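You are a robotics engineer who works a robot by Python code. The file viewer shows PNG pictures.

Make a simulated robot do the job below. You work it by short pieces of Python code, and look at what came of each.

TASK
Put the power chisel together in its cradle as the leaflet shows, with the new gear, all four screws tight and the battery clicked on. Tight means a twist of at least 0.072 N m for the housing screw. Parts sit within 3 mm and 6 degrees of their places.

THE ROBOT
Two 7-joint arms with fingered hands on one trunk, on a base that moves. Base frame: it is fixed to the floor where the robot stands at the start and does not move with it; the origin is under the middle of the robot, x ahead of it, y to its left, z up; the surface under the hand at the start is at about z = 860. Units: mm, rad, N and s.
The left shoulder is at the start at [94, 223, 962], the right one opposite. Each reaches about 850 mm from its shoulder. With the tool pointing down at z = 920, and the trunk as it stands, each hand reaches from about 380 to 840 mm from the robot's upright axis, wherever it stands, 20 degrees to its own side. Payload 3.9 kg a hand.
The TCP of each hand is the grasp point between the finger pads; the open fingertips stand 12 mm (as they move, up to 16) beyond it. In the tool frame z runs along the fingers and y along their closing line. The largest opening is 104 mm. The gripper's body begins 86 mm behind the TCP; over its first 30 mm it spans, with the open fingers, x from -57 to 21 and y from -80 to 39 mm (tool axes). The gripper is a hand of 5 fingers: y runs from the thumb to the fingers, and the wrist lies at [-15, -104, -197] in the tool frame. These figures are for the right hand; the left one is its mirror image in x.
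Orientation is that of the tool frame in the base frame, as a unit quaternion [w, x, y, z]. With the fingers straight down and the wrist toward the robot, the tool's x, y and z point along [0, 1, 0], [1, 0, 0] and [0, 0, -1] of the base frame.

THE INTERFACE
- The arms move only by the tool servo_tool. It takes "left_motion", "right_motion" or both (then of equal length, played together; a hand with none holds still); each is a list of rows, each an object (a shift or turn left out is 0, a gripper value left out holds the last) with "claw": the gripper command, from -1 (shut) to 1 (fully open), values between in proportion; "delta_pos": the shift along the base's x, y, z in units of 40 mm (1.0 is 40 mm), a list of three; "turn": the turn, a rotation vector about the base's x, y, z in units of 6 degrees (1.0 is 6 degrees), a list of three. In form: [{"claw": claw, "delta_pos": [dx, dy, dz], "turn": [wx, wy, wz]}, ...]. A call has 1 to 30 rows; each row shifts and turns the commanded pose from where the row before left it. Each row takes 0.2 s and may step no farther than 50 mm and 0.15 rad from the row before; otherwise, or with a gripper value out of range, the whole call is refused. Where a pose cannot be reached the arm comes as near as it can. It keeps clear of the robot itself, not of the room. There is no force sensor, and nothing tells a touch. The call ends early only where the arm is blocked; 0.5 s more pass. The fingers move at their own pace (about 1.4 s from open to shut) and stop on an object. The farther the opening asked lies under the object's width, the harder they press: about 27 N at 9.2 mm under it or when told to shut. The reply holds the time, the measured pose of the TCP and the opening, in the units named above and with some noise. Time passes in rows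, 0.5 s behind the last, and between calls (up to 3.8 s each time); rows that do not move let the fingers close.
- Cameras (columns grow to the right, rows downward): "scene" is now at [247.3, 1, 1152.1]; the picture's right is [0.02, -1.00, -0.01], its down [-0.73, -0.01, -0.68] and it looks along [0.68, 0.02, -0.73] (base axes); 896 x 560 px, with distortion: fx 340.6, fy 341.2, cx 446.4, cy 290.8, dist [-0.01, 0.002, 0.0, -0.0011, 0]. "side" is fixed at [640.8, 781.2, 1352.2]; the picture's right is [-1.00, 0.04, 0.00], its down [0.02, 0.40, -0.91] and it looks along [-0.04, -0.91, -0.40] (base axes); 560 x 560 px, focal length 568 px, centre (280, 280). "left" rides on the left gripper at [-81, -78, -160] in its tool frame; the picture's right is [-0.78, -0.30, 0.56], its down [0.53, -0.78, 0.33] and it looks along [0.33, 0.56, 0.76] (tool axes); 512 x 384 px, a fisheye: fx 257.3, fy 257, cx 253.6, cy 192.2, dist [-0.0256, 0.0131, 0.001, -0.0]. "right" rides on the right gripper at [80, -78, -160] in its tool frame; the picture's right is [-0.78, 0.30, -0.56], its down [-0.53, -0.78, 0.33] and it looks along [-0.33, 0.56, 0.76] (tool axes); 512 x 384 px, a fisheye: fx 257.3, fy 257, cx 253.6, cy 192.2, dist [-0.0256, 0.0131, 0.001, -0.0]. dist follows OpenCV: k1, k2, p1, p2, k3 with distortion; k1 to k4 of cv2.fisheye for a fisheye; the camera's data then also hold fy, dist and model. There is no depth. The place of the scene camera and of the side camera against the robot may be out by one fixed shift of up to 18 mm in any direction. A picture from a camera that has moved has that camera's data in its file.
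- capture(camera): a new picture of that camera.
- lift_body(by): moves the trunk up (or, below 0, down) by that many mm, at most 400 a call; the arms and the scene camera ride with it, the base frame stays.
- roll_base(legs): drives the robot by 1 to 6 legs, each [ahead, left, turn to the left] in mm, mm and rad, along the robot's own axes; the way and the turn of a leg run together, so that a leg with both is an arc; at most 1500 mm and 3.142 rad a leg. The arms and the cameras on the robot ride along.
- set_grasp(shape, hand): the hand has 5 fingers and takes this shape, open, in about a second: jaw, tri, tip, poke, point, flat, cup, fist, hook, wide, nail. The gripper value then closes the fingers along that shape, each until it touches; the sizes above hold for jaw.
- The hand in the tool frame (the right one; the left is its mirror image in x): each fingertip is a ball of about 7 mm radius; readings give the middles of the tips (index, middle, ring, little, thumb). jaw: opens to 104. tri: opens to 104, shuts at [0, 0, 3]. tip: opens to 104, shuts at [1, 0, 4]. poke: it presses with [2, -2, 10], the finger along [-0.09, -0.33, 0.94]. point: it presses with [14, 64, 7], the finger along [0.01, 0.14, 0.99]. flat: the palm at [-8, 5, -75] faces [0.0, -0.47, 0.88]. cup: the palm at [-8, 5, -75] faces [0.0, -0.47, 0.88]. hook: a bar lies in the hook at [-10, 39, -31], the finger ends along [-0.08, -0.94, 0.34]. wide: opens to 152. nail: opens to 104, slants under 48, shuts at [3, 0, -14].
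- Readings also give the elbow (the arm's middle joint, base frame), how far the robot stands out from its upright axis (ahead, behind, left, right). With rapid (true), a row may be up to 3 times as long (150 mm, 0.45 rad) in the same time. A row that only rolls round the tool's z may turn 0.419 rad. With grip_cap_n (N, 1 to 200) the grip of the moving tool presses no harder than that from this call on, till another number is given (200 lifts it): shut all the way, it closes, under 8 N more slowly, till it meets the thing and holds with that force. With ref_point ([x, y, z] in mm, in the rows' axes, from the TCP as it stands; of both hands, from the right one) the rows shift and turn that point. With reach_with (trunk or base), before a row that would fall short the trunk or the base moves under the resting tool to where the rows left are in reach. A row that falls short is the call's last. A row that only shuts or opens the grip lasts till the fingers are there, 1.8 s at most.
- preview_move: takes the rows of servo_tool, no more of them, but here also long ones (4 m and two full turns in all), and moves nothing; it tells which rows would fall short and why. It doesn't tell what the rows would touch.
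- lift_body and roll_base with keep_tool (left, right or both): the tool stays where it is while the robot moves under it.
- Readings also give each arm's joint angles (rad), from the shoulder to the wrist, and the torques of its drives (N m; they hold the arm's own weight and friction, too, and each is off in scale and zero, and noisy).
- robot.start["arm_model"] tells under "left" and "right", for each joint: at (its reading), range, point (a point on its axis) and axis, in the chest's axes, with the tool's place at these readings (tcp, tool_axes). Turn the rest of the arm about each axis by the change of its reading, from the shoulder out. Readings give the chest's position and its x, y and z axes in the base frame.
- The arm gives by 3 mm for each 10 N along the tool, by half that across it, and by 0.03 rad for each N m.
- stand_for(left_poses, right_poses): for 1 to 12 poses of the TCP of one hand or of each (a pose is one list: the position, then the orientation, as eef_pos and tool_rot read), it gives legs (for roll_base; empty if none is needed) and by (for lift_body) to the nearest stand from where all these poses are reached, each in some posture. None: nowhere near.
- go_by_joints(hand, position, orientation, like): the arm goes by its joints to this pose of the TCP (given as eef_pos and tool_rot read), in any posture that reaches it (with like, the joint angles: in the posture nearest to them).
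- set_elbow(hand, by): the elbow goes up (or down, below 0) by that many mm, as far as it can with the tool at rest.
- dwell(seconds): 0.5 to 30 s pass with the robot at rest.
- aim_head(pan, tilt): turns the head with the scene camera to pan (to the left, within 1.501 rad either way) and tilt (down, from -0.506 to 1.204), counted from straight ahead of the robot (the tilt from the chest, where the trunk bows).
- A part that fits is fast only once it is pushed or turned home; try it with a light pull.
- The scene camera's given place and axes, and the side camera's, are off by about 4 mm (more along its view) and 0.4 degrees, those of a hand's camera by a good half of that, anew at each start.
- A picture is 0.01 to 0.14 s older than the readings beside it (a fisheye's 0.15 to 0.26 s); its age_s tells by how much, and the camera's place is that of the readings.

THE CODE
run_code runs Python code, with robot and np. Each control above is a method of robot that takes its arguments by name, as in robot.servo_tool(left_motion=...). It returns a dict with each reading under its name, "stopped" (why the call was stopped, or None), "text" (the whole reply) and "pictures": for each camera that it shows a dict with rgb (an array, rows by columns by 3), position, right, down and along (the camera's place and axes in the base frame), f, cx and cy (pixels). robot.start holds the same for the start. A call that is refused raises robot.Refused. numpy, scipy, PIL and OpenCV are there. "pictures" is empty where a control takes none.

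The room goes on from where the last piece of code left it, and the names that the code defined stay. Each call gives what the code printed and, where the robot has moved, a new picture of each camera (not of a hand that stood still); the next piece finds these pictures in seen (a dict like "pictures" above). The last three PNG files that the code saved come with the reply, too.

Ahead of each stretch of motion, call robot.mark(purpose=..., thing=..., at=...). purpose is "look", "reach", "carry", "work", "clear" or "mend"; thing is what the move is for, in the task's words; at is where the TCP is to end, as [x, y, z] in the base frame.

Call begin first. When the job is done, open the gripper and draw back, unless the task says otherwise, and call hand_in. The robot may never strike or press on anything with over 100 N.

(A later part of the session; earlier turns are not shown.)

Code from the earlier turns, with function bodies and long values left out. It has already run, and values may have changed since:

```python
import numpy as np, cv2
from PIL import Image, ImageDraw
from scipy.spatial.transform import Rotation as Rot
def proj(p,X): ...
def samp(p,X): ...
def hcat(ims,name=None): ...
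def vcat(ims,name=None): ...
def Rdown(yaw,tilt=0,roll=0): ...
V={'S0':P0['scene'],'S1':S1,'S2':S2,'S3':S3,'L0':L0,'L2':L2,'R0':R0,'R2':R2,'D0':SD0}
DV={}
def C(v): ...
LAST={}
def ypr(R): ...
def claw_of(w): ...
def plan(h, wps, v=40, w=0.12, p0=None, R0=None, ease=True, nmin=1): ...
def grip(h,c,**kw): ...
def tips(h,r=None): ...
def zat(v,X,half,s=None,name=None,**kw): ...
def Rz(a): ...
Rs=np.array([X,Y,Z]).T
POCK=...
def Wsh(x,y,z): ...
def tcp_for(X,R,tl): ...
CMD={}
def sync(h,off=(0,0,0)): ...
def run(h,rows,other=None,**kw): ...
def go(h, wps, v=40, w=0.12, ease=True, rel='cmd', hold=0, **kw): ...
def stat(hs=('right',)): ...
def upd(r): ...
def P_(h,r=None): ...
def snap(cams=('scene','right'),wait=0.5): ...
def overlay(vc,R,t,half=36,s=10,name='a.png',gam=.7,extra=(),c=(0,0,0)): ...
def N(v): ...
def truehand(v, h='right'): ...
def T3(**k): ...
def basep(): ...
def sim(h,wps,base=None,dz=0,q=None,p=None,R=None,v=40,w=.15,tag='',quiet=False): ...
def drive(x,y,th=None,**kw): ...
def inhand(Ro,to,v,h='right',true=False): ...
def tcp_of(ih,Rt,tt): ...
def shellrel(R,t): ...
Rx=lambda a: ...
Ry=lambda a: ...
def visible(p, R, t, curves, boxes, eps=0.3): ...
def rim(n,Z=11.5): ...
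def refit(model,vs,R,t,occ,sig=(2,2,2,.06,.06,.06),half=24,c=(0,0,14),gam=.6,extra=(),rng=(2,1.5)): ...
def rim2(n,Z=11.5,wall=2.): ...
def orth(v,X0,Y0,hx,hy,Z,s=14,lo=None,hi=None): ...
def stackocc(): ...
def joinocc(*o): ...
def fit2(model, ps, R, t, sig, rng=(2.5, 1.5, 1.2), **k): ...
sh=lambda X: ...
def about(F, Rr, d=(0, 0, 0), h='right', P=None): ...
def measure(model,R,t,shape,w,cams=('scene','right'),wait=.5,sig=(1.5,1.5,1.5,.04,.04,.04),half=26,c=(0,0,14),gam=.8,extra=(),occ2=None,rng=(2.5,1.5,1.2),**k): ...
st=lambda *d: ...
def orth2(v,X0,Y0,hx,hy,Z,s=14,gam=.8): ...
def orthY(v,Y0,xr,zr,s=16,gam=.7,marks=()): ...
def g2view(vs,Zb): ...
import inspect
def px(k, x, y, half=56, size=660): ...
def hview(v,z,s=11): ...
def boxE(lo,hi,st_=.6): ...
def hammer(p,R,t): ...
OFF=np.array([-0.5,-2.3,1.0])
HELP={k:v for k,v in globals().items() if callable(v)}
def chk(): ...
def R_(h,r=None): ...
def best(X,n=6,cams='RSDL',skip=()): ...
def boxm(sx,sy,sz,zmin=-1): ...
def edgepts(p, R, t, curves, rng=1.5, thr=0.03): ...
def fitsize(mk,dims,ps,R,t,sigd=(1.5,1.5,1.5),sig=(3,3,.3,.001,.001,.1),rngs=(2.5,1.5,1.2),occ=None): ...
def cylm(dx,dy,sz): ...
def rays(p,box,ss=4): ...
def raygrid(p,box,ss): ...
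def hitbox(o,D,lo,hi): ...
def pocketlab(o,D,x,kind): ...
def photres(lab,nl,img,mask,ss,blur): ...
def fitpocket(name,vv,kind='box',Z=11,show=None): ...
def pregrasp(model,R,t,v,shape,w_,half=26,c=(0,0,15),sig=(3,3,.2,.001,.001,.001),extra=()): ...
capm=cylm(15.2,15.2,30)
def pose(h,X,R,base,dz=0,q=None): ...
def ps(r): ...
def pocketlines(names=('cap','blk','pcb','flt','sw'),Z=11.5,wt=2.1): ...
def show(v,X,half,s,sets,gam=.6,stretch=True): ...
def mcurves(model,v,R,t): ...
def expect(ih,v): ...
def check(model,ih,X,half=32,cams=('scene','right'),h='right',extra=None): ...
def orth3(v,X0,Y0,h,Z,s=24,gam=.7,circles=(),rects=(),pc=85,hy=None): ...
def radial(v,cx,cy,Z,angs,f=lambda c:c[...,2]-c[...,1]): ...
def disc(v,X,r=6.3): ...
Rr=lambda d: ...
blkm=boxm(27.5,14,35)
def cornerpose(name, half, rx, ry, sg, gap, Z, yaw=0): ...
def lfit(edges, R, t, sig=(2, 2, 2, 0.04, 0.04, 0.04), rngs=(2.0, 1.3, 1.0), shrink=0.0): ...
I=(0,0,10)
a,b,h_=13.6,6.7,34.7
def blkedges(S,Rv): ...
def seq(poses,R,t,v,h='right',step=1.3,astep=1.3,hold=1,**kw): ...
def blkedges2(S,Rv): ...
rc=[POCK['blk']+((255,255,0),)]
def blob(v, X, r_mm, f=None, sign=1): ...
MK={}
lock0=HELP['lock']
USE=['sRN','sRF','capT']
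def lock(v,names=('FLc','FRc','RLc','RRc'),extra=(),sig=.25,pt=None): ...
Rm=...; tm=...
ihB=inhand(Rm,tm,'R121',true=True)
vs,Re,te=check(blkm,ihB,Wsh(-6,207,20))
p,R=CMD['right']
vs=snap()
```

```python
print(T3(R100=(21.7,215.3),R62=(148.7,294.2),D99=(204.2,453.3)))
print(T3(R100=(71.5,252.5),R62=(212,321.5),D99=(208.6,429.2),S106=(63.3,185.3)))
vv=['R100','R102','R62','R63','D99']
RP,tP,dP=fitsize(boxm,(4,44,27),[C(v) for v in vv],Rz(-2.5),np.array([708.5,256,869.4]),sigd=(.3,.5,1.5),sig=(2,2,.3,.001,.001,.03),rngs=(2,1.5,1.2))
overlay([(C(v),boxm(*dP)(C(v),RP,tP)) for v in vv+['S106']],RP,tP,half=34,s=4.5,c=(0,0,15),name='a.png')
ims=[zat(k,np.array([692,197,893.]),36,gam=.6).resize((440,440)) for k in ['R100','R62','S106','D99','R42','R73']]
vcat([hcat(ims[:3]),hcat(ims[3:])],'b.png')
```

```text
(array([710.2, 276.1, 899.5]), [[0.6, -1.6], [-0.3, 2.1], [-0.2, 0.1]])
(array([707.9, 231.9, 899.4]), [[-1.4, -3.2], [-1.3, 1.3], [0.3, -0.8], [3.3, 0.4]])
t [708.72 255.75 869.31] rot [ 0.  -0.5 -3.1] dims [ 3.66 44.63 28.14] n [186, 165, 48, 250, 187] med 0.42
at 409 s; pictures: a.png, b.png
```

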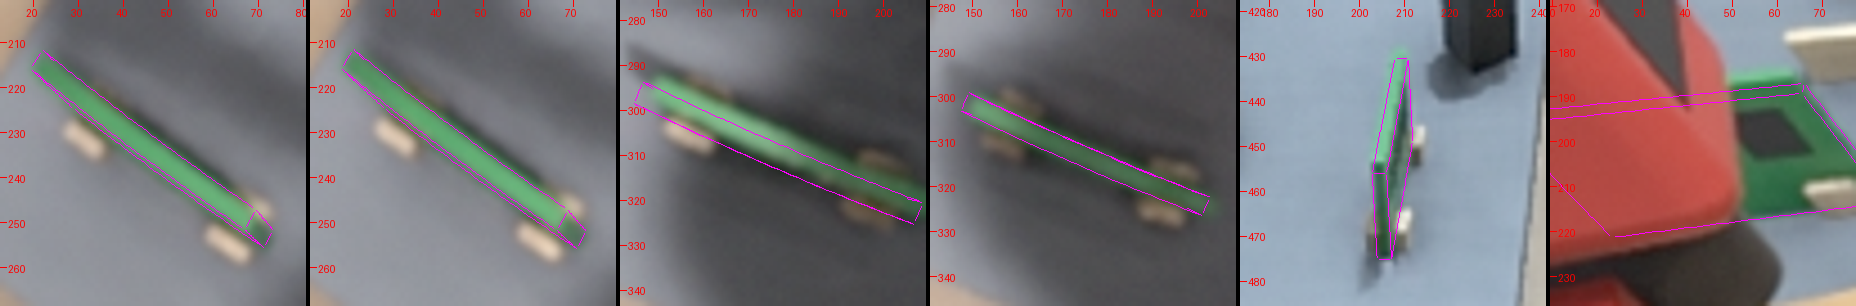

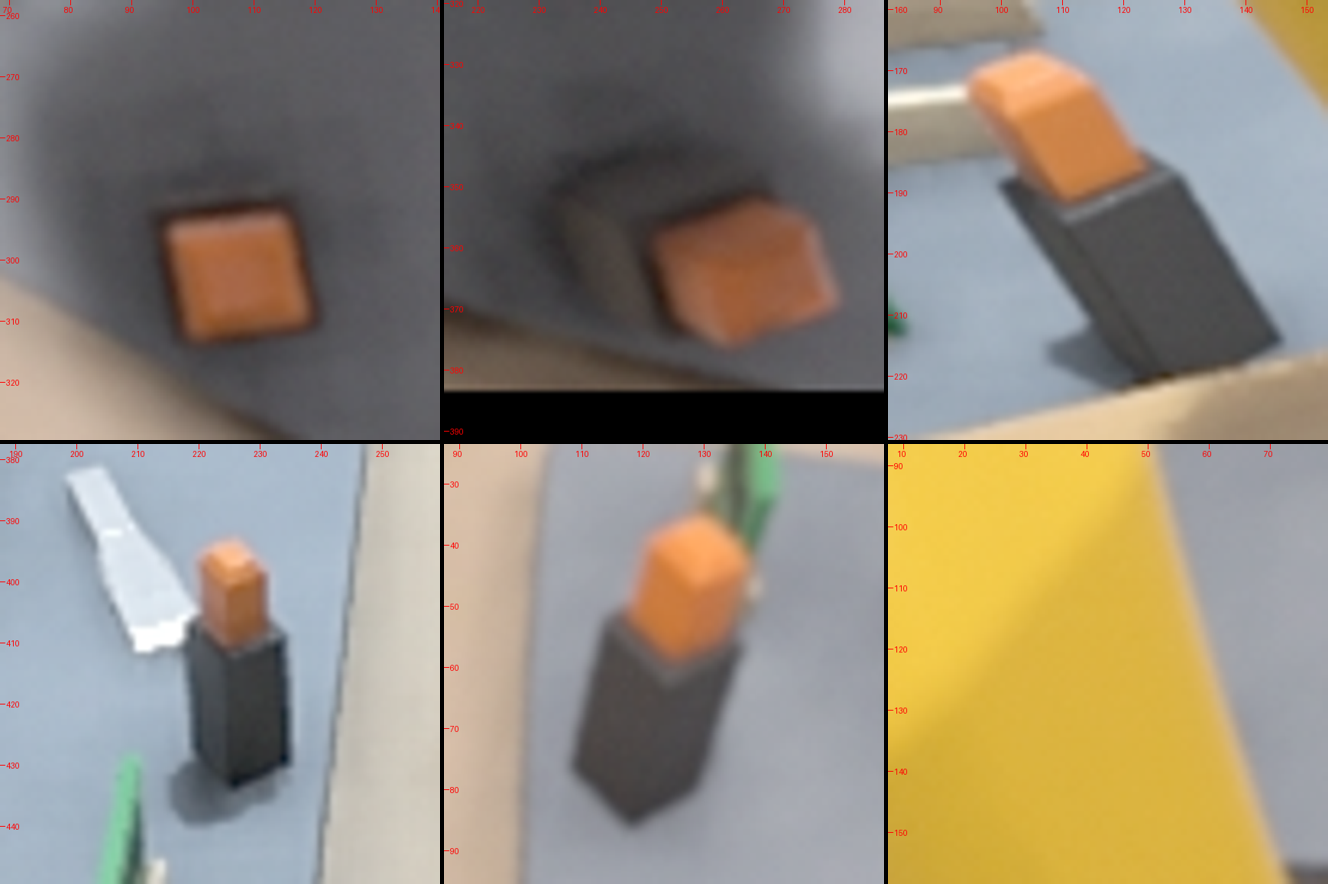

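```python
print(T3(S106=(111,194),D99=(226,412.3)),T3(S106=(104.5,171.5),D99=(225.3,396),R100=(107.5,302.7),R42=(128.7,40.5),R62=(268.3,365)))
def swbody(sx,sy,sz):
    def m(p,R,t):
        lo,hi=(-sx/2,-sy/2,0),(sx/2,sy/2,sz); return visible(p,R,t,boxE(lo,hi),[(lo,hi),((-6,-7,sz),(6,7,sz+19))])
    return m
vv=['R42','R36','D99','R100','S106']
for y0 in (35,):
    RS_,tS,dS=fitsize(swbody,(16,18,32),[C(v) for v in vv[:4]],Rz(y0),np.array([692,197,869.4]),sigd=(1,1,3),sig=(4,4,.3,.001,.001,.2),rngs=(4,3,2,1.2))
overlay([(C(v),swbody(*dS)(C(v),RS_,tS)) for v in vv],RS_,tS,half=36,s=6,c=(0,0,25),name='a.png')
def orthW(v,X,h,z,s=12,gam=.6):
    a=np.arange(-h,h,1/s); A,B=np.meshgrid(-a,-a); im=samp(C(v),np.stack([X[0]+B,X[1]+A,z+0*A],-1)).astype(float); im=Image.fromarray((255*(im/255)**gam).astype(np.uint8)); d=ImageDraw.Draw(im)
    d.line([(h*s,0),(h*s,2*h*s)],fill=(255,0,255)); d.line([(0,h*s),(2*h*s,h*s)],fill=(255,0,255)); d.text((3,3),v+' up=+x left=+y',fill=(255,255,0)); return im
hcat([orthW('R100',tS,18,z) for z in (902,920)]+[orthW('R102',tS,18,920)],'b.png')
```

```text
(array([688.4, 199.9, 897.6]), [[0.2, -0.8], [0.3, 0.5]]) (array([689.4, 194.3, 919.5]), [[0.7, -0.4], [-0.2, -0.2], [0.9, -1.6], [-0.8, -0.0], [-1.7, 1.3]])
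t [690.56 195.46 869.24] rot [-0.  -0.  34.5] dims [13.23 17.56 36.55] n [131, 129, 108, 15] med 0.43
at 409 s; pictures: b.png
```

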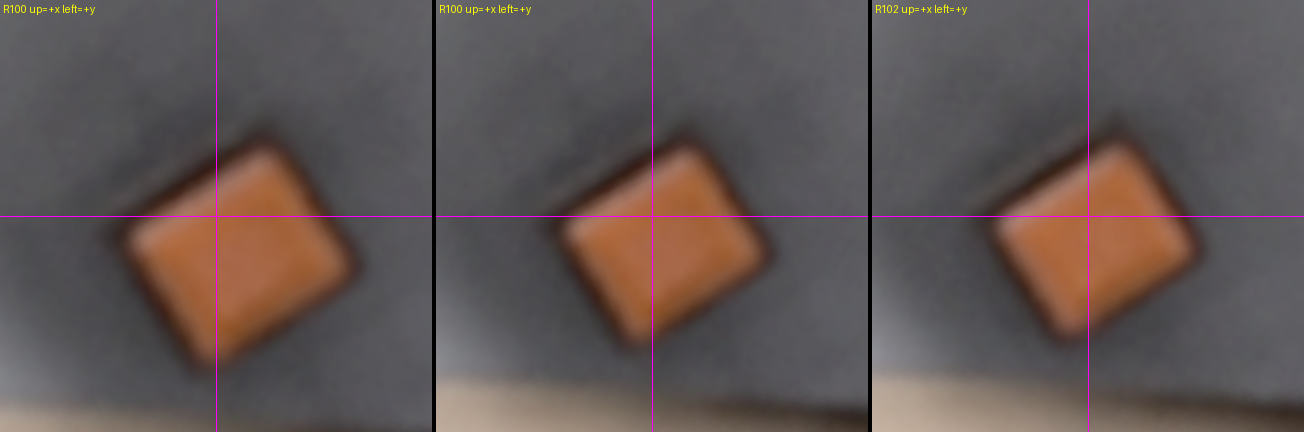

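```python
print(POCK['mot'])
jobs=[('pcb pick L r-15','left',(708.8,255.3,896),Rdown(-3,0,-15)),('pcb pick L r-22','left',(708.8,255.3,896),Rdown(-3,0,-22)),('pcb place L r-15','left',(426.7,-130.3,909),Rdown(-1,0,-15)),('pcb place L r-22','left',(426.7,-130.3,909),Rdown(-1,0,-22)),
('sw pick R 35 r20','right',(689,194.3,899),Rdown(34.7,0,20)),('sw pick R 35 r26','right',(689,194.3,899),Rdown(34.7,0,26)),('sw place R r22','right',(404.4,-197,912),Rdown(-1,0,22)),
('flt pick R','right',(785.7,2.8,897),Rdown(-4.5)),('flt place R','right',(404.9,-175,908),Rdown(89))]
for base in [(69,147),(60,90),(55,60),(40,70),(60,30)]:
    print('BASE',base)
    for n,h,X,R in jobs: r=pose(h,X,R,base); print('  %-18s'%n,ps(r),'q4 %.2f'%r['q'][3],r['el'].round())
```

```text
(0, 71.8, 35.2, 61)
BASE (69, 147)
  pcb pick L r-15    ok  m0.80(j6) cl  24 rdrv/cam q4 1.61 [ 425.  559. 1016.]
  pcb pick L r-22    ok  m0.89(j6) cl  32 rdrv/cam q4 1.62 [ 417.  573. 1004.]
  pcb place L r-15   ok  m0.00(j2) cl  64 rdrv/upper q4 1.52 [ 413.  226. 1113.]
  pcb place L r-22   ok  m0.05(j2) cl  40 rdrv/upper q4 1.63 [ 435.  241. 1085.]
  sw pick R 35 r20   ok  m0.74(j2) cl  20 rdrv/cam q4 1.31 [ 471. -165. 1001.]
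  sw pick R 35 r26   ok  m0.76(j2) cl  30 ydrv/cam q4 1.29 [ 471. -170.  989.]
  sw place R r22     ok  m0.17(j4) cl 167 leafL/little q4 2.35 [  61. -385.  930.]
  flt pick R         ok  m0.69(j6) cl  93 leafL/fore q4 1.20 [ 454. -197. 1036.]
  flt place R        ok  m0.39(j6) cl 146 leafL/little q4 2.05 [ 173. -401.  974.]
BASE (60, 90)
  pcb pick L r-15    ok  m0.82(j6) cl  24 rdrv/cam q4 1.58 [ 396.  530. 1009.]
  pcb pick L r-22    ok  m0.90(j6) cl  32 rdrv/cam q4 1.58 [387. 541. 998.]
  pcb place L r-15   ok  m0.16(j2) cl  38 rdrv/upper q4 1.74 [ 434.  219. 1097.]
  pcb place L r-22   ok  m0.22(j2) cl  31 rdrv/upper q4 1.83 [ 444.  238. 1088.]
  sw pick R 35 r20   ok  m0.57(j2) cl  20 rdrv/cam q4 1.15 [ 473. -167. 1004.]
  sw pick R 35 r26   ok  m0.59(j2) cl  30 ydrv/cam q4 1.14 [ 473. -174.  993.]
  sw place R r22     ok  m0.05(j4) cl 167 leafL/little q4 2.47 [  91. -453.  947.]
  flt pick R         ok  m0.68(j6) cl  88 leafL/fore q4 1.08 [ 460. -205. 1039.]
  flt place R        ok  m0.37(j4) cl 146 leafL/little q4 2.14 [ 202. -453.  982.]
BASE (55, 60)
  pcb pick L r-15    ok  m0.83(j6) cl  24 rdrv/cam q4 1.55 [ 380.  511. 1006.]
  pcb pick L r-22    ok  m0.91(j6) cl  32 rdrv/cam q4 1.54 [372. 521. 996.]
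  pcb place L r-15   ok  m0.25(j2) cl  36 rdrv/upper q4 1.84 [ 437.  218. 1098.]
  pcb place L r-22   ok  m0.31(j2) cl  29 rdrv/upper q4 1.93 [ 445.  237. 1088.]
  sw pick R 35 r20   ok  m0.48(j2) cl  20 rdrv/cam q4 1.05 [ 470. -165. 1006.]
  sw pick R 35 r26   ok  m0.50(j2) cl  30 ydrv/cam q4 1.03 [ 471. -172.  995.]
  sw place R r22     ok  m0.00(j4) cl 167 leafL/little q4 2.51 [ 116. -487.  959.]
  flt pick R         ok  m0.60(j2) cl  88 leafL/fore q4 0.99 [ 460. -206. 1040.]
  flt place R        ok  m0.34(j4) cl 146 leafL/little q4 2.17 [ 222. -478.  986.]
BASE (40, 70)
  pcb pick L r-15    ok  m0.84(j6) cl  24 rdrv/cam q4 1.48 [ 377.  508. 1007.]
  pcb pick L r-22    ok  m0.91(j6) cl  32 rdrv/cam q4 1.47 [370. 518. 996.]
  pcb place L r-15   ok  m0.24(j2) cl  49 rdrv/upper q4 1.78 [ 423.  223. 1093.]
  pcb place L r-22   ok  m0.30(j2) cl  44 rdrv/upper q4 1.87 [ 432.  243. 1083.]
  sw pick R 35 r20   ok  m0.47(j2) cl  20 rdrv/cam q4 0.98 [ 455. -153. 1005.]
  sw pick R 35 r26   ok  m0.49(j2) cl  30 ydrv/cam q4 0.96 [ 456. -159.  995.]
  sw place R r22     ok  m0.05(j4) cl 167 leafL/little q4 2.46 [ 104. -477.  961.]
  flt pick R         ok  m0.58(j2) cl  99 leafL/fore q4 0.90 [ 447. -189. 1038.]
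  flt place R        ok  m0.40(j4) cl 146 leafL/little q4 2.11 [ 211. -467.  986.]
BASE (60, 30)
  pcb pick L r-15    ok  m0.84(j6) cl  24 rdrv/cam q4 1.55 [ 370.  497. 1003.]
  pcb pick L r-22    ok  m0.90(j6) cl  32 rdrv/cam q4 1.54 [362. 505. 993.]
  pcb place L r-15   ok  m0.34(j2) cl  28 rdrv/upper q4 1.95 [ 446.  214. 1102.]
  pcb place L r-22   ok  m0.40(j2) cl  22 rdrv/upper q4 2.04 [ 452.  234. 1091.]
  sw pick R 35 r20   ok  m0.40(j2) cl  20 rdrv/cam q4 0.99 [ 474. -169. 1008.]
  sw pick R 35 r26   ok  m0.42(j2) cl  30 ydrv/cam q4 0.98 [ 476. -177.  997.]
  sw place R r22     NO  m0.00(j4) cl 167 leafL/little q4 2.51 [ 155. -518.  975.]
  flt pick R         ok  m0.53(j2) cl  83 leafL/fore q4 0.96 [ 467. -213. 1042.]
  flt place R        ok  m0.29(j4) cl 146 leafL/little q4 2.22 [ 247. -502.  991.]
at 409 s; pictures: none, as the robot has not moved
```

```python
jobs=[('pcb pick L r-11','left',(708.8,247,897),Rdown(-3,0,-11)),('pcb place L r-11','left',(426.7,-138.3,912),Rdown(-1,0,-11)),('pcb place L r-17','left',(426.7,-138.3,912),Rdown(-1,0,-17)),
('sw pick R 35 r24','right',(689,194.3,899),Rdown(34.7,0,24)),('sw place R r24','right',(404.4,-197,912),Rdown(-1,0,24)),
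('flt pick R','right',(785.7,2.8,897),Rdown(-4.5)),('flt place R','right',(404.9,-175,908),Rdown(89)),('scr R','right',(770,-133,890),Rdown(0)),('chisel R','right',(722,125,880),Rdown(25,0,0))]
for base in [(30,90),(25,70),(20,100)]:
    print('BASE',base)
    for n,h,X,R in jobs: r=pose(h,X,R,base); print('  %-18s'%n,ps(r),'q4 %.2f'%r['q'][3],r['el'].round())
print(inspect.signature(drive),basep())
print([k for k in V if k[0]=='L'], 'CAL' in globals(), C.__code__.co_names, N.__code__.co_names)
```

```text
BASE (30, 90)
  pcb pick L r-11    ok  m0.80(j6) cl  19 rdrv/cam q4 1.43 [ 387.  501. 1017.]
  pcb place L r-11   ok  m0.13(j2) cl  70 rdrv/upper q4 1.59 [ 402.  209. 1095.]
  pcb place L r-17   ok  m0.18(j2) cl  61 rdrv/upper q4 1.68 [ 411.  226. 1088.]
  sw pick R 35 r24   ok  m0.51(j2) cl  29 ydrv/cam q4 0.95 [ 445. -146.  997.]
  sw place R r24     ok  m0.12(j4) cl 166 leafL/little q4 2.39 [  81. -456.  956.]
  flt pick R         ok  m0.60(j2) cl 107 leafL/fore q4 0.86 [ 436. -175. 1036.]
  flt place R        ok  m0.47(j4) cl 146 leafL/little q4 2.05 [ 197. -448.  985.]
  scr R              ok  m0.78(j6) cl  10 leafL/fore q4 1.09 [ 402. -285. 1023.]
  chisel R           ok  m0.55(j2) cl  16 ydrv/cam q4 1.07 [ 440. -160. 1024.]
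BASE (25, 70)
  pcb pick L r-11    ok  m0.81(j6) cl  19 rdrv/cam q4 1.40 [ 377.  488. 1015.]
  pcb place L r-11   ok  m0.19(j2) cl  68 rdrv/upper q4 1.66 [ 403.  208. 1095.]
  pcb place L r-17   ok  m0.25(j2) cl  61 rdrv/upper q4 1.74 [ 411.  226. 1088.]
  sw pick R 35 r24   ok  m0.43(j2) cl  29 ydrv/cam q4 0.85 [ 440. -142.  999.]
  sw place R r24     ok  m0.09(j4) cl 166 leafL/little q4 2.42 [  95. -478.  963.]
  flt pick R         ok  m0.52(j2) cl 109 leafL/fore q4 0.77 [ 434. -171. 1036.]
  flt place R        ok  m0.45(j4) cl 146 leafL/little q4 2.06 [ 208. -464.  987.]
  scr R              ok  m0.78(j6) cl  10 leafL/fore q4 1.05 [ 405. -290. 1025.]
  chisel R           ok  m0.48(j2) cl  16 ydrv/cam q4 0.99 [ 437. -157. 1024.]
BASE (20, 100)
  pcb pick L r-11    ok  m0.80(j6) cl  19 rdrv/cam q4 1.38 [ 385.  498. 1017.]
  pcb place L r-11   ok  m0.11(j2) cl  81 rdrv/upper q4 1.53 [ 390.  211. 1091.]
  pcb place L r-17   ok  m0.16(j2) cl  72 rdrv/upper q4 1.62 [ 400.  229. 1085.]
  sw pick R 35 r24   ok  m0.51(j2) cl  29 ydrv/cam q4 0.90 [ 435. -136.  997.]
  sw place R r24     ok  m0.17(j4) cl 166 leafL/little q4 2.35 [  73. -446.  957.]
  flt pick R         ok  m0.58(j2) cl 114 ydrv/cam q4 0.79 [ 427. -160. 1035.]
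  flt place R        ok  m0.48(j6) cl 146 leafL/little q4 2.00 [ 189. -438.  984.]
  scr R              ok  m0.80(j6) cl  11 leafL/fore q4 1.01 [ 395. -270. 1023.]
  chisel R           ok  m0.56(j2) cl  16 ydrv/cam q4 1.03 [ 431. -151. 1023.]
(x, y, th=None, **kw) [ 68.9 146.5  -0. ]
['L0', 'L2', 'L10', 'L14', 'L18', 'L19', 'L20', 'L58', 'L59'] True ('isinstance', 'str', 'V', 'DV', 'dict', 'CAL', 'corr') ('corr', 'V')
at 409 s; pictures: none, as the robot has not moved
```

```python
robot.mark(purpose='reach',thing='circuit board',at=[708.8,247.0,897.0])
drive(28,85)
upd(robot.set_grasp(shape='tri',hand='left'))
sync('right',-OFF); sync('left'); print(basep()); stat(('left','right'))
def run2(rl,rr,**kw):
    n=max(len(rl),len(rr)); rl=rl+[st(0,0,0)]*(n-len(rl)); rr=rr+[st(0,0,0)]*(n-len(rr))
    for i in range(0,n,30):
        r=robot.servo_tool(left_motion=rl[i:i+30],right_motion=rr[i:i+30],**kw); upd(r)
        for h,rows in (('left',rl),('right',rr)):
            for x in rows[i:i+30]:
                CMD[h][0]=CMD[h][0]+40*np.array(x.get('delta_pos',[0,0,0])); CMD[h][1]=Rot.from_rotvec(np.radians(6*np.array(x.get('turn',[0,0,0])))).as_matrix()@CMD[h][1]
        if r['stopped']: print('STOPPED',r['stopped']); break
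    return r
Rg=Rdown(-3,0,-11); pgL=tcp_for(np.array([708.8,255.3,893.9])+Rz(-3)@[0,-7.5,0],Rg,np.array([0,-1.3,3.5]))
wl=[(np.array([600,420,1040.]),Rdown(-12,-8,-10),claw_of(60)),(pgL+[2,75,75],Rg,claw_of(30)),(pgL+[0,12,42],Rg,None),(pgL+[0,0,26],Rg,claw_of(26))]
p,R=CMD['right']
wr=[(p+[10,-60,35],Rdown(80),None),(np.array([430,-470,1010.]),Rdown(45,0,10),None)]
sim('left',wl+[(pgL,Rg,None)]); sim('right',wr)
rl=plan('left',wl,34,.12); rr=plan('right',wr,26,.12); print(len(rl),len(rr))
n=max(len(rl),len(rr)); r=robot.preview_move(left_motion=rl+[st(0,0,0)]*(n-len(rl)),right_motion=rr+[st(0,0,0)]*(n-len(rr))); print(r['text'][:600])
```

```text
base [26.8  87.9  -0.01]
[26.7  87.9  -0.01]
left t 411.4 [ 361.07  472.5  1138.57] ypr [-20.67 -25.2    0.23] open 101.9 q [ 2.61  1.54 -0.97  1.91  1.95 -1.72  0.26] m-c [0. 0. 0.]
right t 411.4 [ 364.71 -170.96  947.49] ypr [90.74  0.43  1.71] open 24.2 q [ 2.21  1.38 -1.28  2.09  2.41 -1.58 -0.64] m-c [-0.5 -2.3  1. ]
 rows 14 ikerr 0.000 margin (0.36, 6, 0) {'rdrv': (20, 'cam', 13)} q [ 2.06  0.67 -1.49  1.42  1.39 -1.2   0.81] elbow [ 384.  498. 1019.]
 rows 8 ikerr 0.000 margin (0.0, 6, 6) {} q [ 2.64  1.37 -1.66  1.01  2.05 -2.01 -0.79] elbow [ 180. -452. 1024.]
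17 14
every row is in reach
left fingertips at the last pose, as now bent (base frame): [[768.0, 237.0, 920.0], [770.0, 254.0, 916.0], [706.0, 284.0, 969.0], [704.0, 297.0, 968.0], [652.0, 252.0, 920.0]]
right fingertips at the last pose, as now bent (base frame): [[438.0, -450.0, 1008.0], [449.0, -462.0, 1005.0], [449.0, -499.0, 1060.0], [457.0, -508.0, 1065.0], [416.0, -484.0, 1007.0]]
at 411 s; pictures: scene, right, left, side
```

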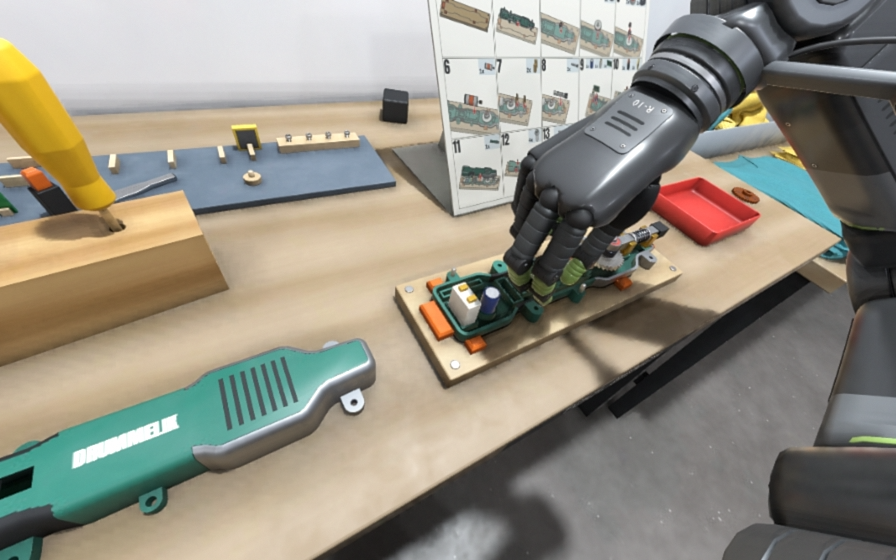

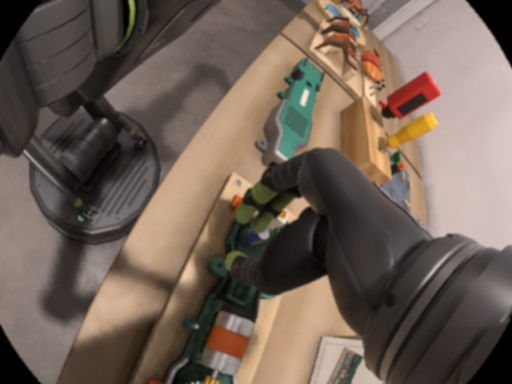

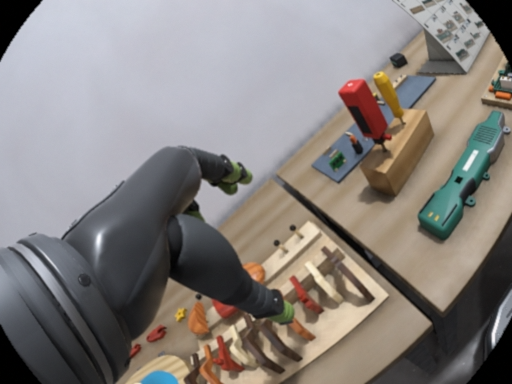

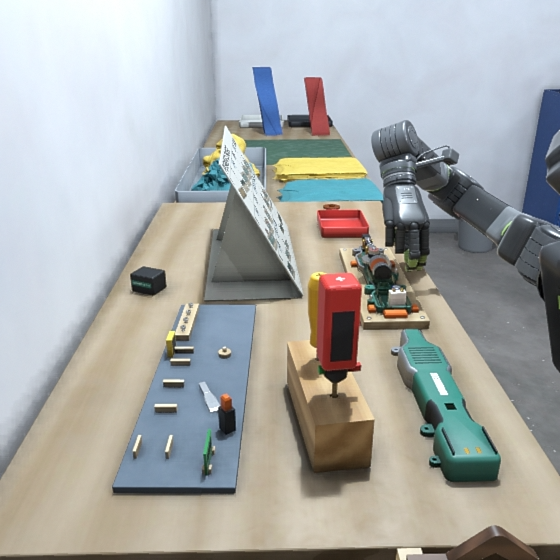

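```python
wr=[(p+[10,-60,35],Rdown(78),None),(np.array([420,-420,1000.]),Rdown(22,0,18),None)]
sim('right',wr); rr=plan('right',wr,26,.12); print(len(rr))
n=max(len(rl),len(rr)); r=robot.preview_move(left_motion=rl+[st(0,0,0)]*(n-len(rl)),right_motion=rr+[st(0,0,0)]*(n-len(rr))); assert r['text'].startswith('every'),r['text']
run2(rl,rr)
vs=snap(('scene','left','side')); stat(('left','right'))
lock(vs[0])
pcbm=boxm(4,44,30)
P,Rh=V[vs[1]]['left_P'],V[vs[1]]['left_R']
hcat([show(v,np.array([708.8,255.3,890]),42,660,[((255,0,255),mcurves(pcbm,v,Rz(-3),np.array([708.8,255.3,869.4])))],stretch=False,gam=.7) for v in vs[1:]],'a.png')
print(LAST['left_fingertips'])
```

```text
rows 9 ikerr 0.000 margin (0.19, 6, 8) {} q [ 2.29  1.56 -1.24  1.41  2.02 -1.82 -0.19] elbow [ 135. -463.  981.]
13
views ['S124', 'L124', 'D124']
left t 416.6 [711.17 249.69 922.76] ypr [ -3.14   0.01 -10.76] open 27.0 q [ 2.08  0.66 -1.44  1.39  1.4  -1.26  0.78] m-c [ 1.43  1.28 -0.58]
right t 416.6 [ 419.74 -421.72 1002.09] ypr [22.15  0.09 18.11] open 24.2 q [ 2.2   1.56 -1.14  1.42  2.02 -1.83 -0.18] m-c [-0.76 -4.02  3.09]
S124 7 holes; px before [ 0.3  0.3  0.2 -0.1  0.7 -0.1  0.6  0.2  0.6  0.1  0.3 -0.4  0.4 -0.2] after [-0.   0.3 -0.1  0.   0.3 -0.1  0.1  0.2  0.1  0.1 -0.2 -0.4 -0.  -0.2]
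[[-9.4, 19.3, 4.0], [9.2, 19.8, 3.5], [24.3, -6.6, -54.8], [36.2, -8.3, -62.5], [0.1, -20.7, 2.6]]
at 417 s; pictures: scene, right, left, side, a.png
```

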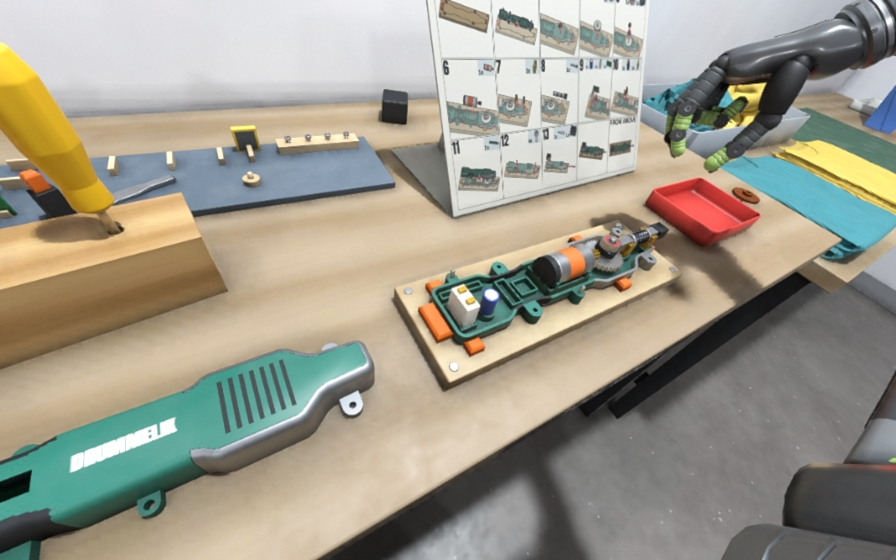

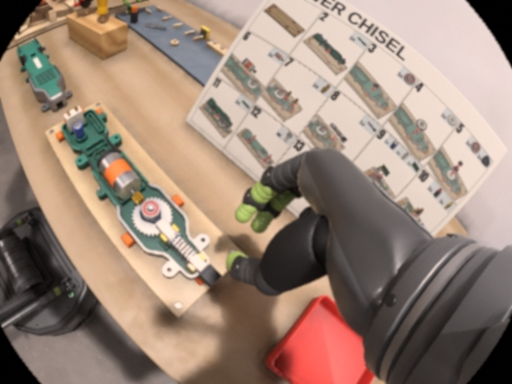

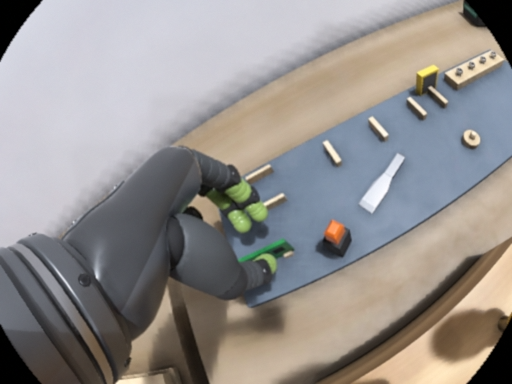

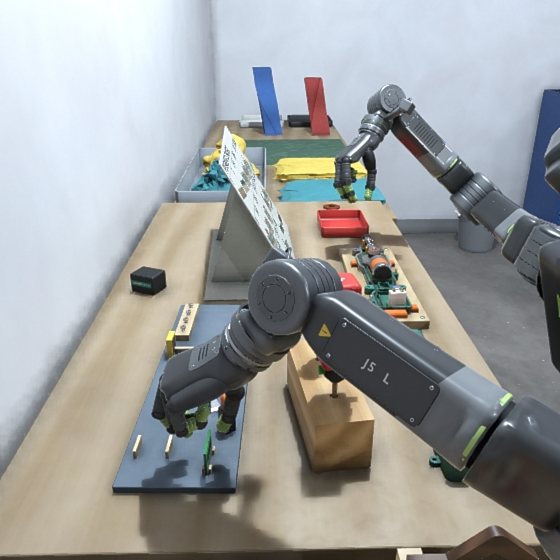

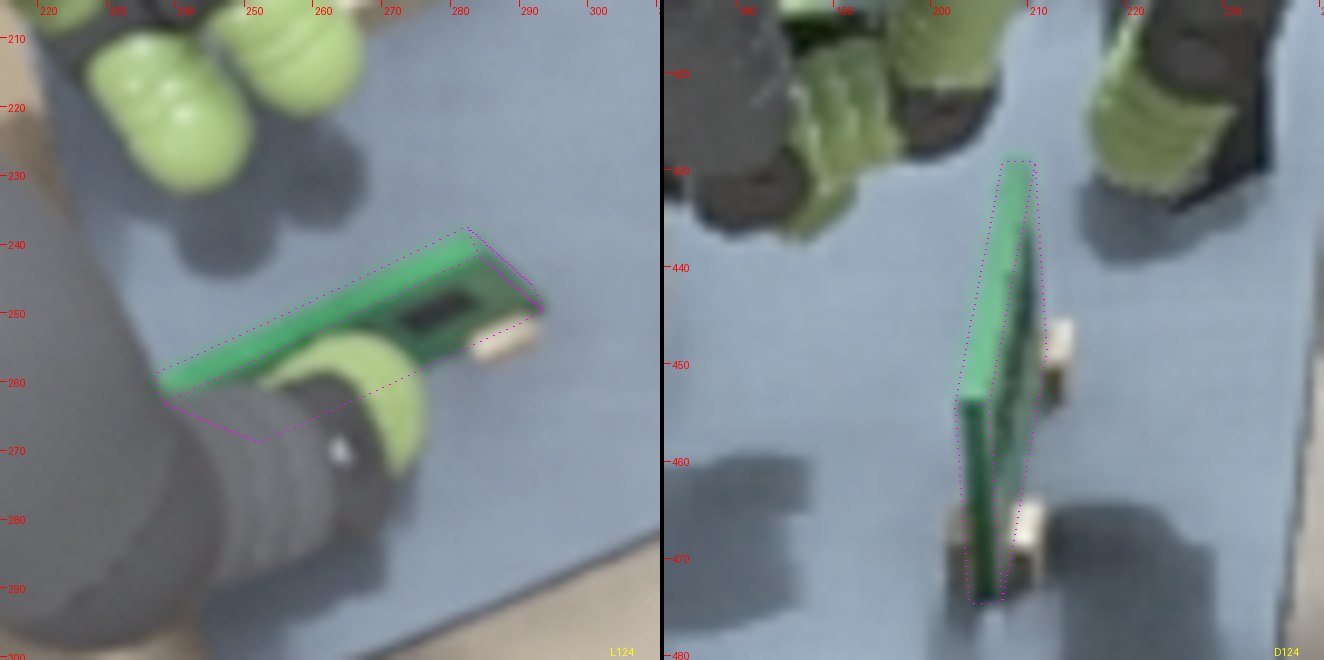

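```python
p,R=CMD['left']
go('left',[(p+[-1.8,-1.2,-9],R,None),(p+[-1.8,-1.2,-26],R,claw_of(18))],v=13)
grip('left',-1,grip_cap_n=12)
stat(('left',)); print(LAST['left_fingertips'])
robot.mark(purpose='carry',thing='circuit board',at=[float(x) for x in Wsh(21,182,33)])
p,R=CMD['left']
go('left',[(p+[0,0,12],R,None),(p+[0,8,40],R,None)],v=14)
vs=snap(('scene','left','side')); stat(('left',)); print(LAST['left_fingertips'])
d=P_('left')-np.array([709.4,248.5,896.8])
Ra,ta=Rz(-3),np.array([708.8,255.3,869.4])+d
hcat([show(v,ta+[0,0,15],42,660,[((255,0,255),mcurves(pcbm,v,Ra,ta))],stretch=False,gam=.7) for v in vs[1:]],'a.png')
```

```text
rows 3 err [-0.08 -0.66 -0.34] [ 0.16  0.06 -0.13] meas-cmd [-0.08 -0.66 -0.34] [ 0.16  0.06 -0.13]
left t 419.3 [709.08 248.4  896.95] ypr [ -3.14   0.07 -10.79] open 0.0 q [ 2.04  0.68 -1.47  1.44  1.37 -1.21  0.81] m-c [ 1.14  1.19 -0.39]
[[-9.2, 6.4, 3.6], [8.8, 6.9, 3.7], [24.3, -6.2, -59.9], [36.6, -8.1, -65.8], [-0.1, -7.4, 2.8]]
rows 5 err [ 1.02  0.73 -1.59] [ 0.2   0.05 -0.09] meas-cmd [ 1.02  0.73 -1.59] [ 0.2   0.05 -0.09]
views ['S125', 'L125', 'D125']
left t 421.2 [708.86 255.94 935.85] ypr [ -3.08   0.06 -10.81] open 0.0 q [ 2.1   0.67 -1.43  1.38  1.42 -1.28  0.75] m-c [ 0.92  0.73 -1.49]
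[[-9.2, 6.4, 3.6], [8.3, 6.5, 4.3], [25.0, -4.4, -64.3], [36.9, -3.9, -69.9], [0.1, -7.7, 3.4]]
at 421 s; pictures: scene, left, side, a.png
```

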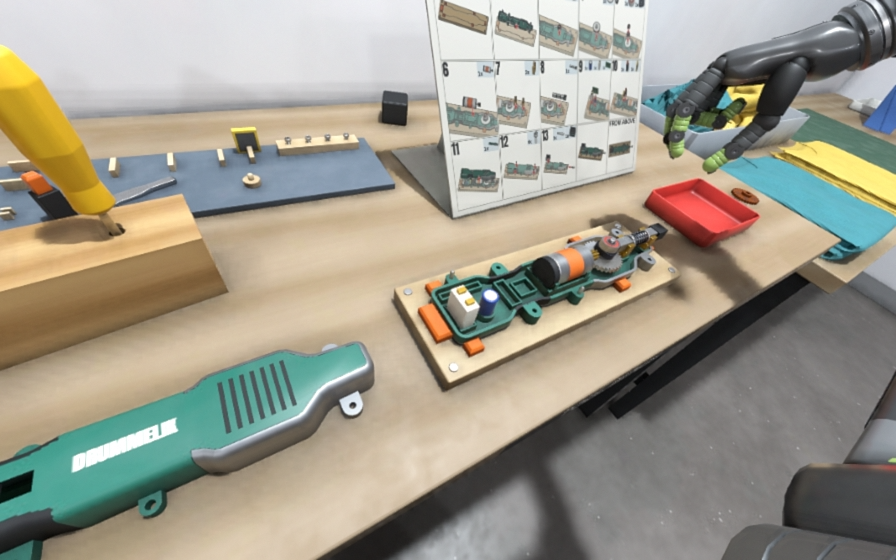

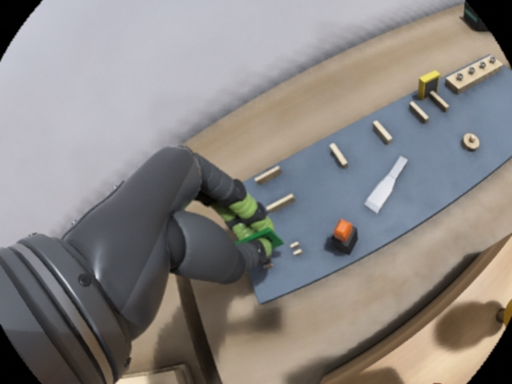

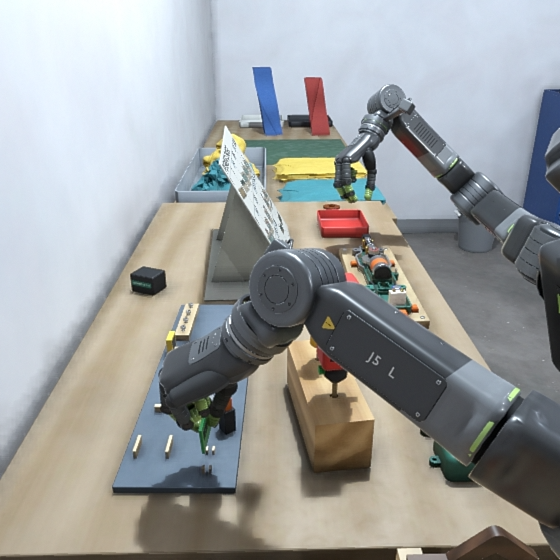

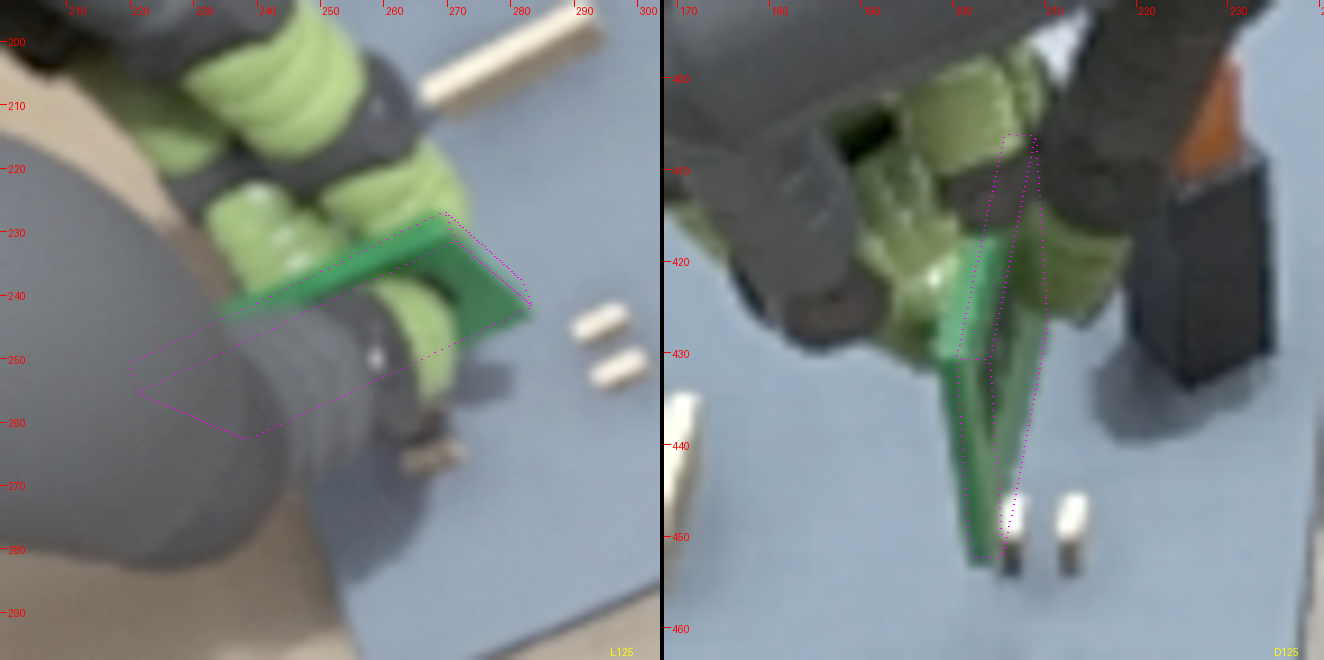

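```python
Ip=(0,0,15)
E=[('L125',(-2,-22,2),(-2,-22,28),Ip,(-1,.5,-1)),('L125',(2,-21,30),(2,6,30),(0,0,30),(-1,0,0)),('L125',(-2,-21,0),(-2,-12,0),Ip,(-1,.5,-1)),
   ('D125',(2,22,2),(2,22,26),Ip,(-1,0,-1)),('D125',(-2,-10,0),(-2,20,0),Ip,(-1,0,-1)),('D125',(2,3,30),(2,20,30),(0,0,30),(0,1,1))]
Ra2,ta2=lfit(E,Ra,ta+[1,0,-.5],sig=(1.5,1,1,.02,.06,.03),rngs=(2.5,1.5,1))
print(ta2-ta,np.degrees(Rot.from_matrix(Ra2@Ra.T).as_rotvec()))
hcat([show(v,ta+[0,0,15],42,660,[((255,0,255),mcurves(pcbm,v,Ra2,ta2))],stretch=False,gam=.7) for v in vs[1:]],'a.png')
ihP=inhand(Ra2,ta2,'L125',h='left'); print(ihP[1])
OFFL=np.array([1.0,0.8,-1.0])
Rtg,ttg=Rs@Rx(0)@Ry(0),Wsh(20.85,189.8,17.5)
pt,Rt=tcp_of(ihP,Rtg,ttg); print(sh(pt),ypr(Rt))
p,R=CMD['left']
w=[(np.array([690,305,985.]),R,None),(np.array([570,335,1000.]),Rdown(-5,0,-14),None),(np.array([452,265,1000.]),Rdown(-10,0,-16),None),(np.array([432,20,985.]),Rdown(-6,0,-14),None),(pt-OFFL+[3,8,38],Rt,None),(pt-OFFL+[0,0,14],Rt,None),(pt-OFFL,Rt,None)]
sim('left',w)
r=robot.preview_move(left_motion=plan('left',w,36,.14)); print(r['text'][:700])
```

```text
lfit n 28 res px [-0.1  0.1  0.  -0.1 -0.   0.   0.2  0.1  0.1 -0.1 -0.2 -0.3  0.4  0.3 -0.2 -0.2 -0.2 -0.  -0.   0.2 -0.3 -0.1 -0.2 -0.1 -0.1 -0.3 -0.1  0.4] sd [0.24 0.36 0.59 0.76 0.44 0.63]
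shell xyz [294.94 587.63  30.33] rot xyz deg [ 0.94  2.68 -4.31]
[ 0.01 -0.2  -0.12] [ 1.03  2.65 -2.39]
[11.61 -0.91 25.8 ]
[ 20.75 183.68  45.13] [  1.26  -2.62 -11.75]
 rows 20 ikerr 0.000 margin (0.15, 2, 19) {'rdrv': (28, 'tips', 9), 'ydrv': (58, 'tips', 11)} q [ 2.45 -0.25 -1.53  1.63  1.41 -1.5   2.02] elbow [ 380.  209. 1140.]
every row is in reach
left fingertips at the last pose, as now bent (base frame): [[432.0, -146.0, 922.0], [433.0, -130.0, 919.0], [417.0, -99.0, 982.0], [417.0, -86.0, 984.0], [418.0, -138.0, 921.0]]
at 421 s; pictures: scene, side, a.png
```

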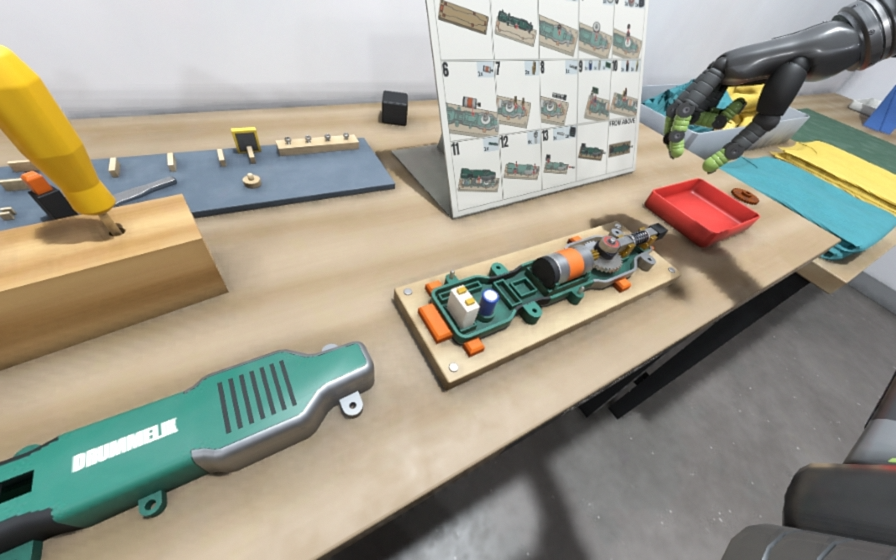

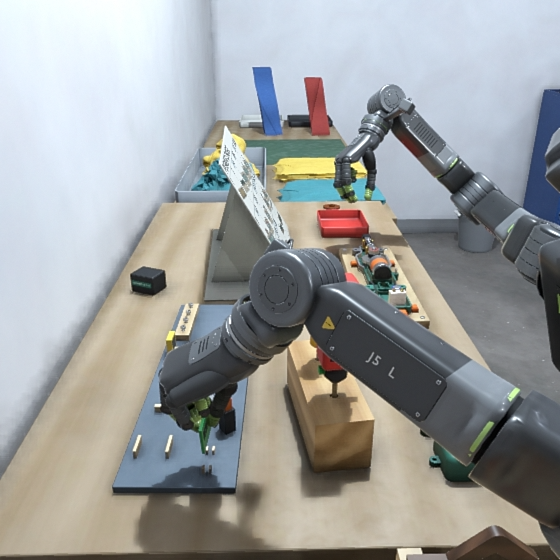

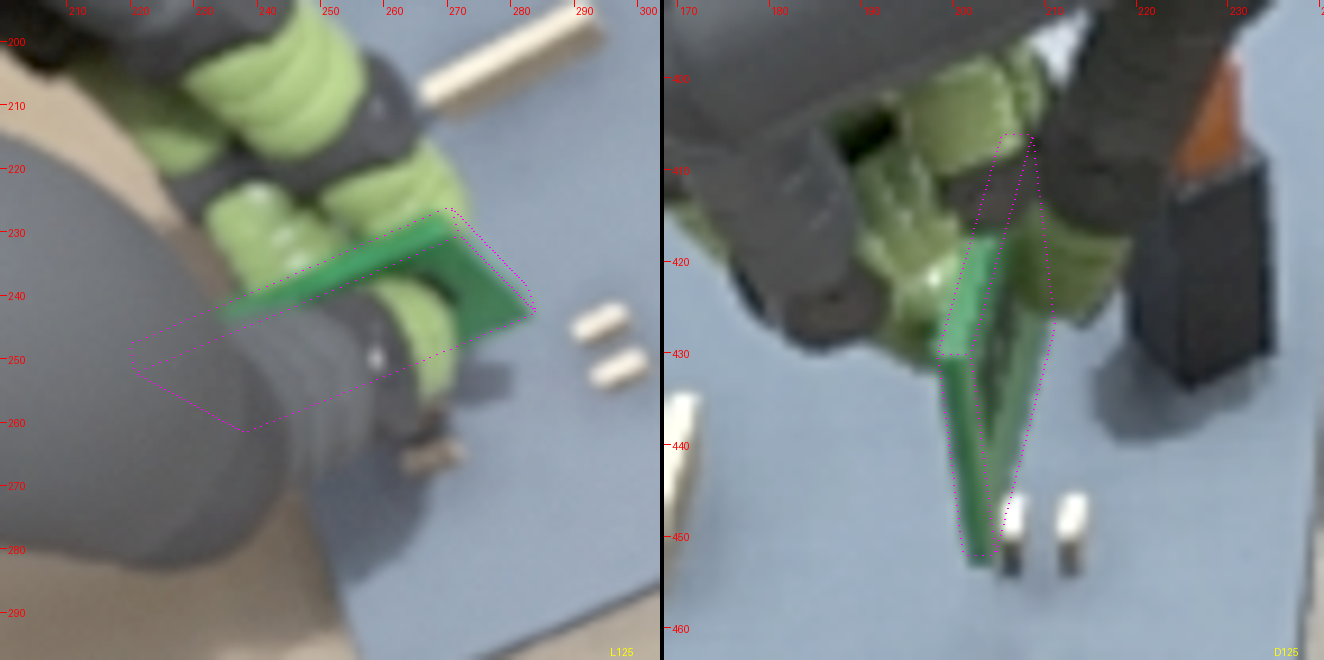

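```python
w[2]=(np.array([442,268,1000.]),w[2][1],None); w[3]=(np.array([428,20,985.]),w[3][1],None)
r=robot.preview_move(left_motion=plan('left',w,36,.14)); assert r['text'].startswith('every'),r['text']
go('left',w,v=36,w=.14)
vs=snap(('scene','left','right','side')); stat(('left',)); print(LAST['left_joint torques'],LAST['left_elbow'])
for v in vs[:3]: lock(v)
P,Rh=truehand(vs[1],'left'); Re,te=Rh@ihP[0],P+Rh@ihP[1]; shellrel(Re,te); print('true-cmd',P-CMD['left'][0])
ims=[show(v,Wsh(18,190,24),42,660,[((255,255,0),pocketlines()),((255,0,255),mcurves(pcbm,v,Re,te))],stretch=True,gam=.8) for v in vs]
vcat([hcat(ims[:2]),hcat(ims[2:])],'a.png')
```

```text
Traceback (most recent call last):
  File "code262", line 2, in <module>
    r=robot.preview_move(left_motion=plan('left',w,36,.14)); assert r['text'].startswith('every'),r['text']
                                                                    ~~~~~~~~~~~~~~~~~~~~^^^^^^^^^
AssertionError: left hand would fall short: row 18, 19, 20, 21, 22, 23 (row 18: the arm would meet the robot's body; short by 35.0 mm and 0.017 rad; another posture of the arm reaches the last pose; with reach_with the robot looks for a place from which the rows are in reach)
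left fingertips at the last pose, as now bent (base frame): [[431.0, -147.0, 922.0], [432.0, -130.0, 919.0], [417.0, -100.0, 982.0], [416.0, -87.0, 984.0], [417.0, -138.0, 920.0]]
at 421 s; pictures: scene, side
```

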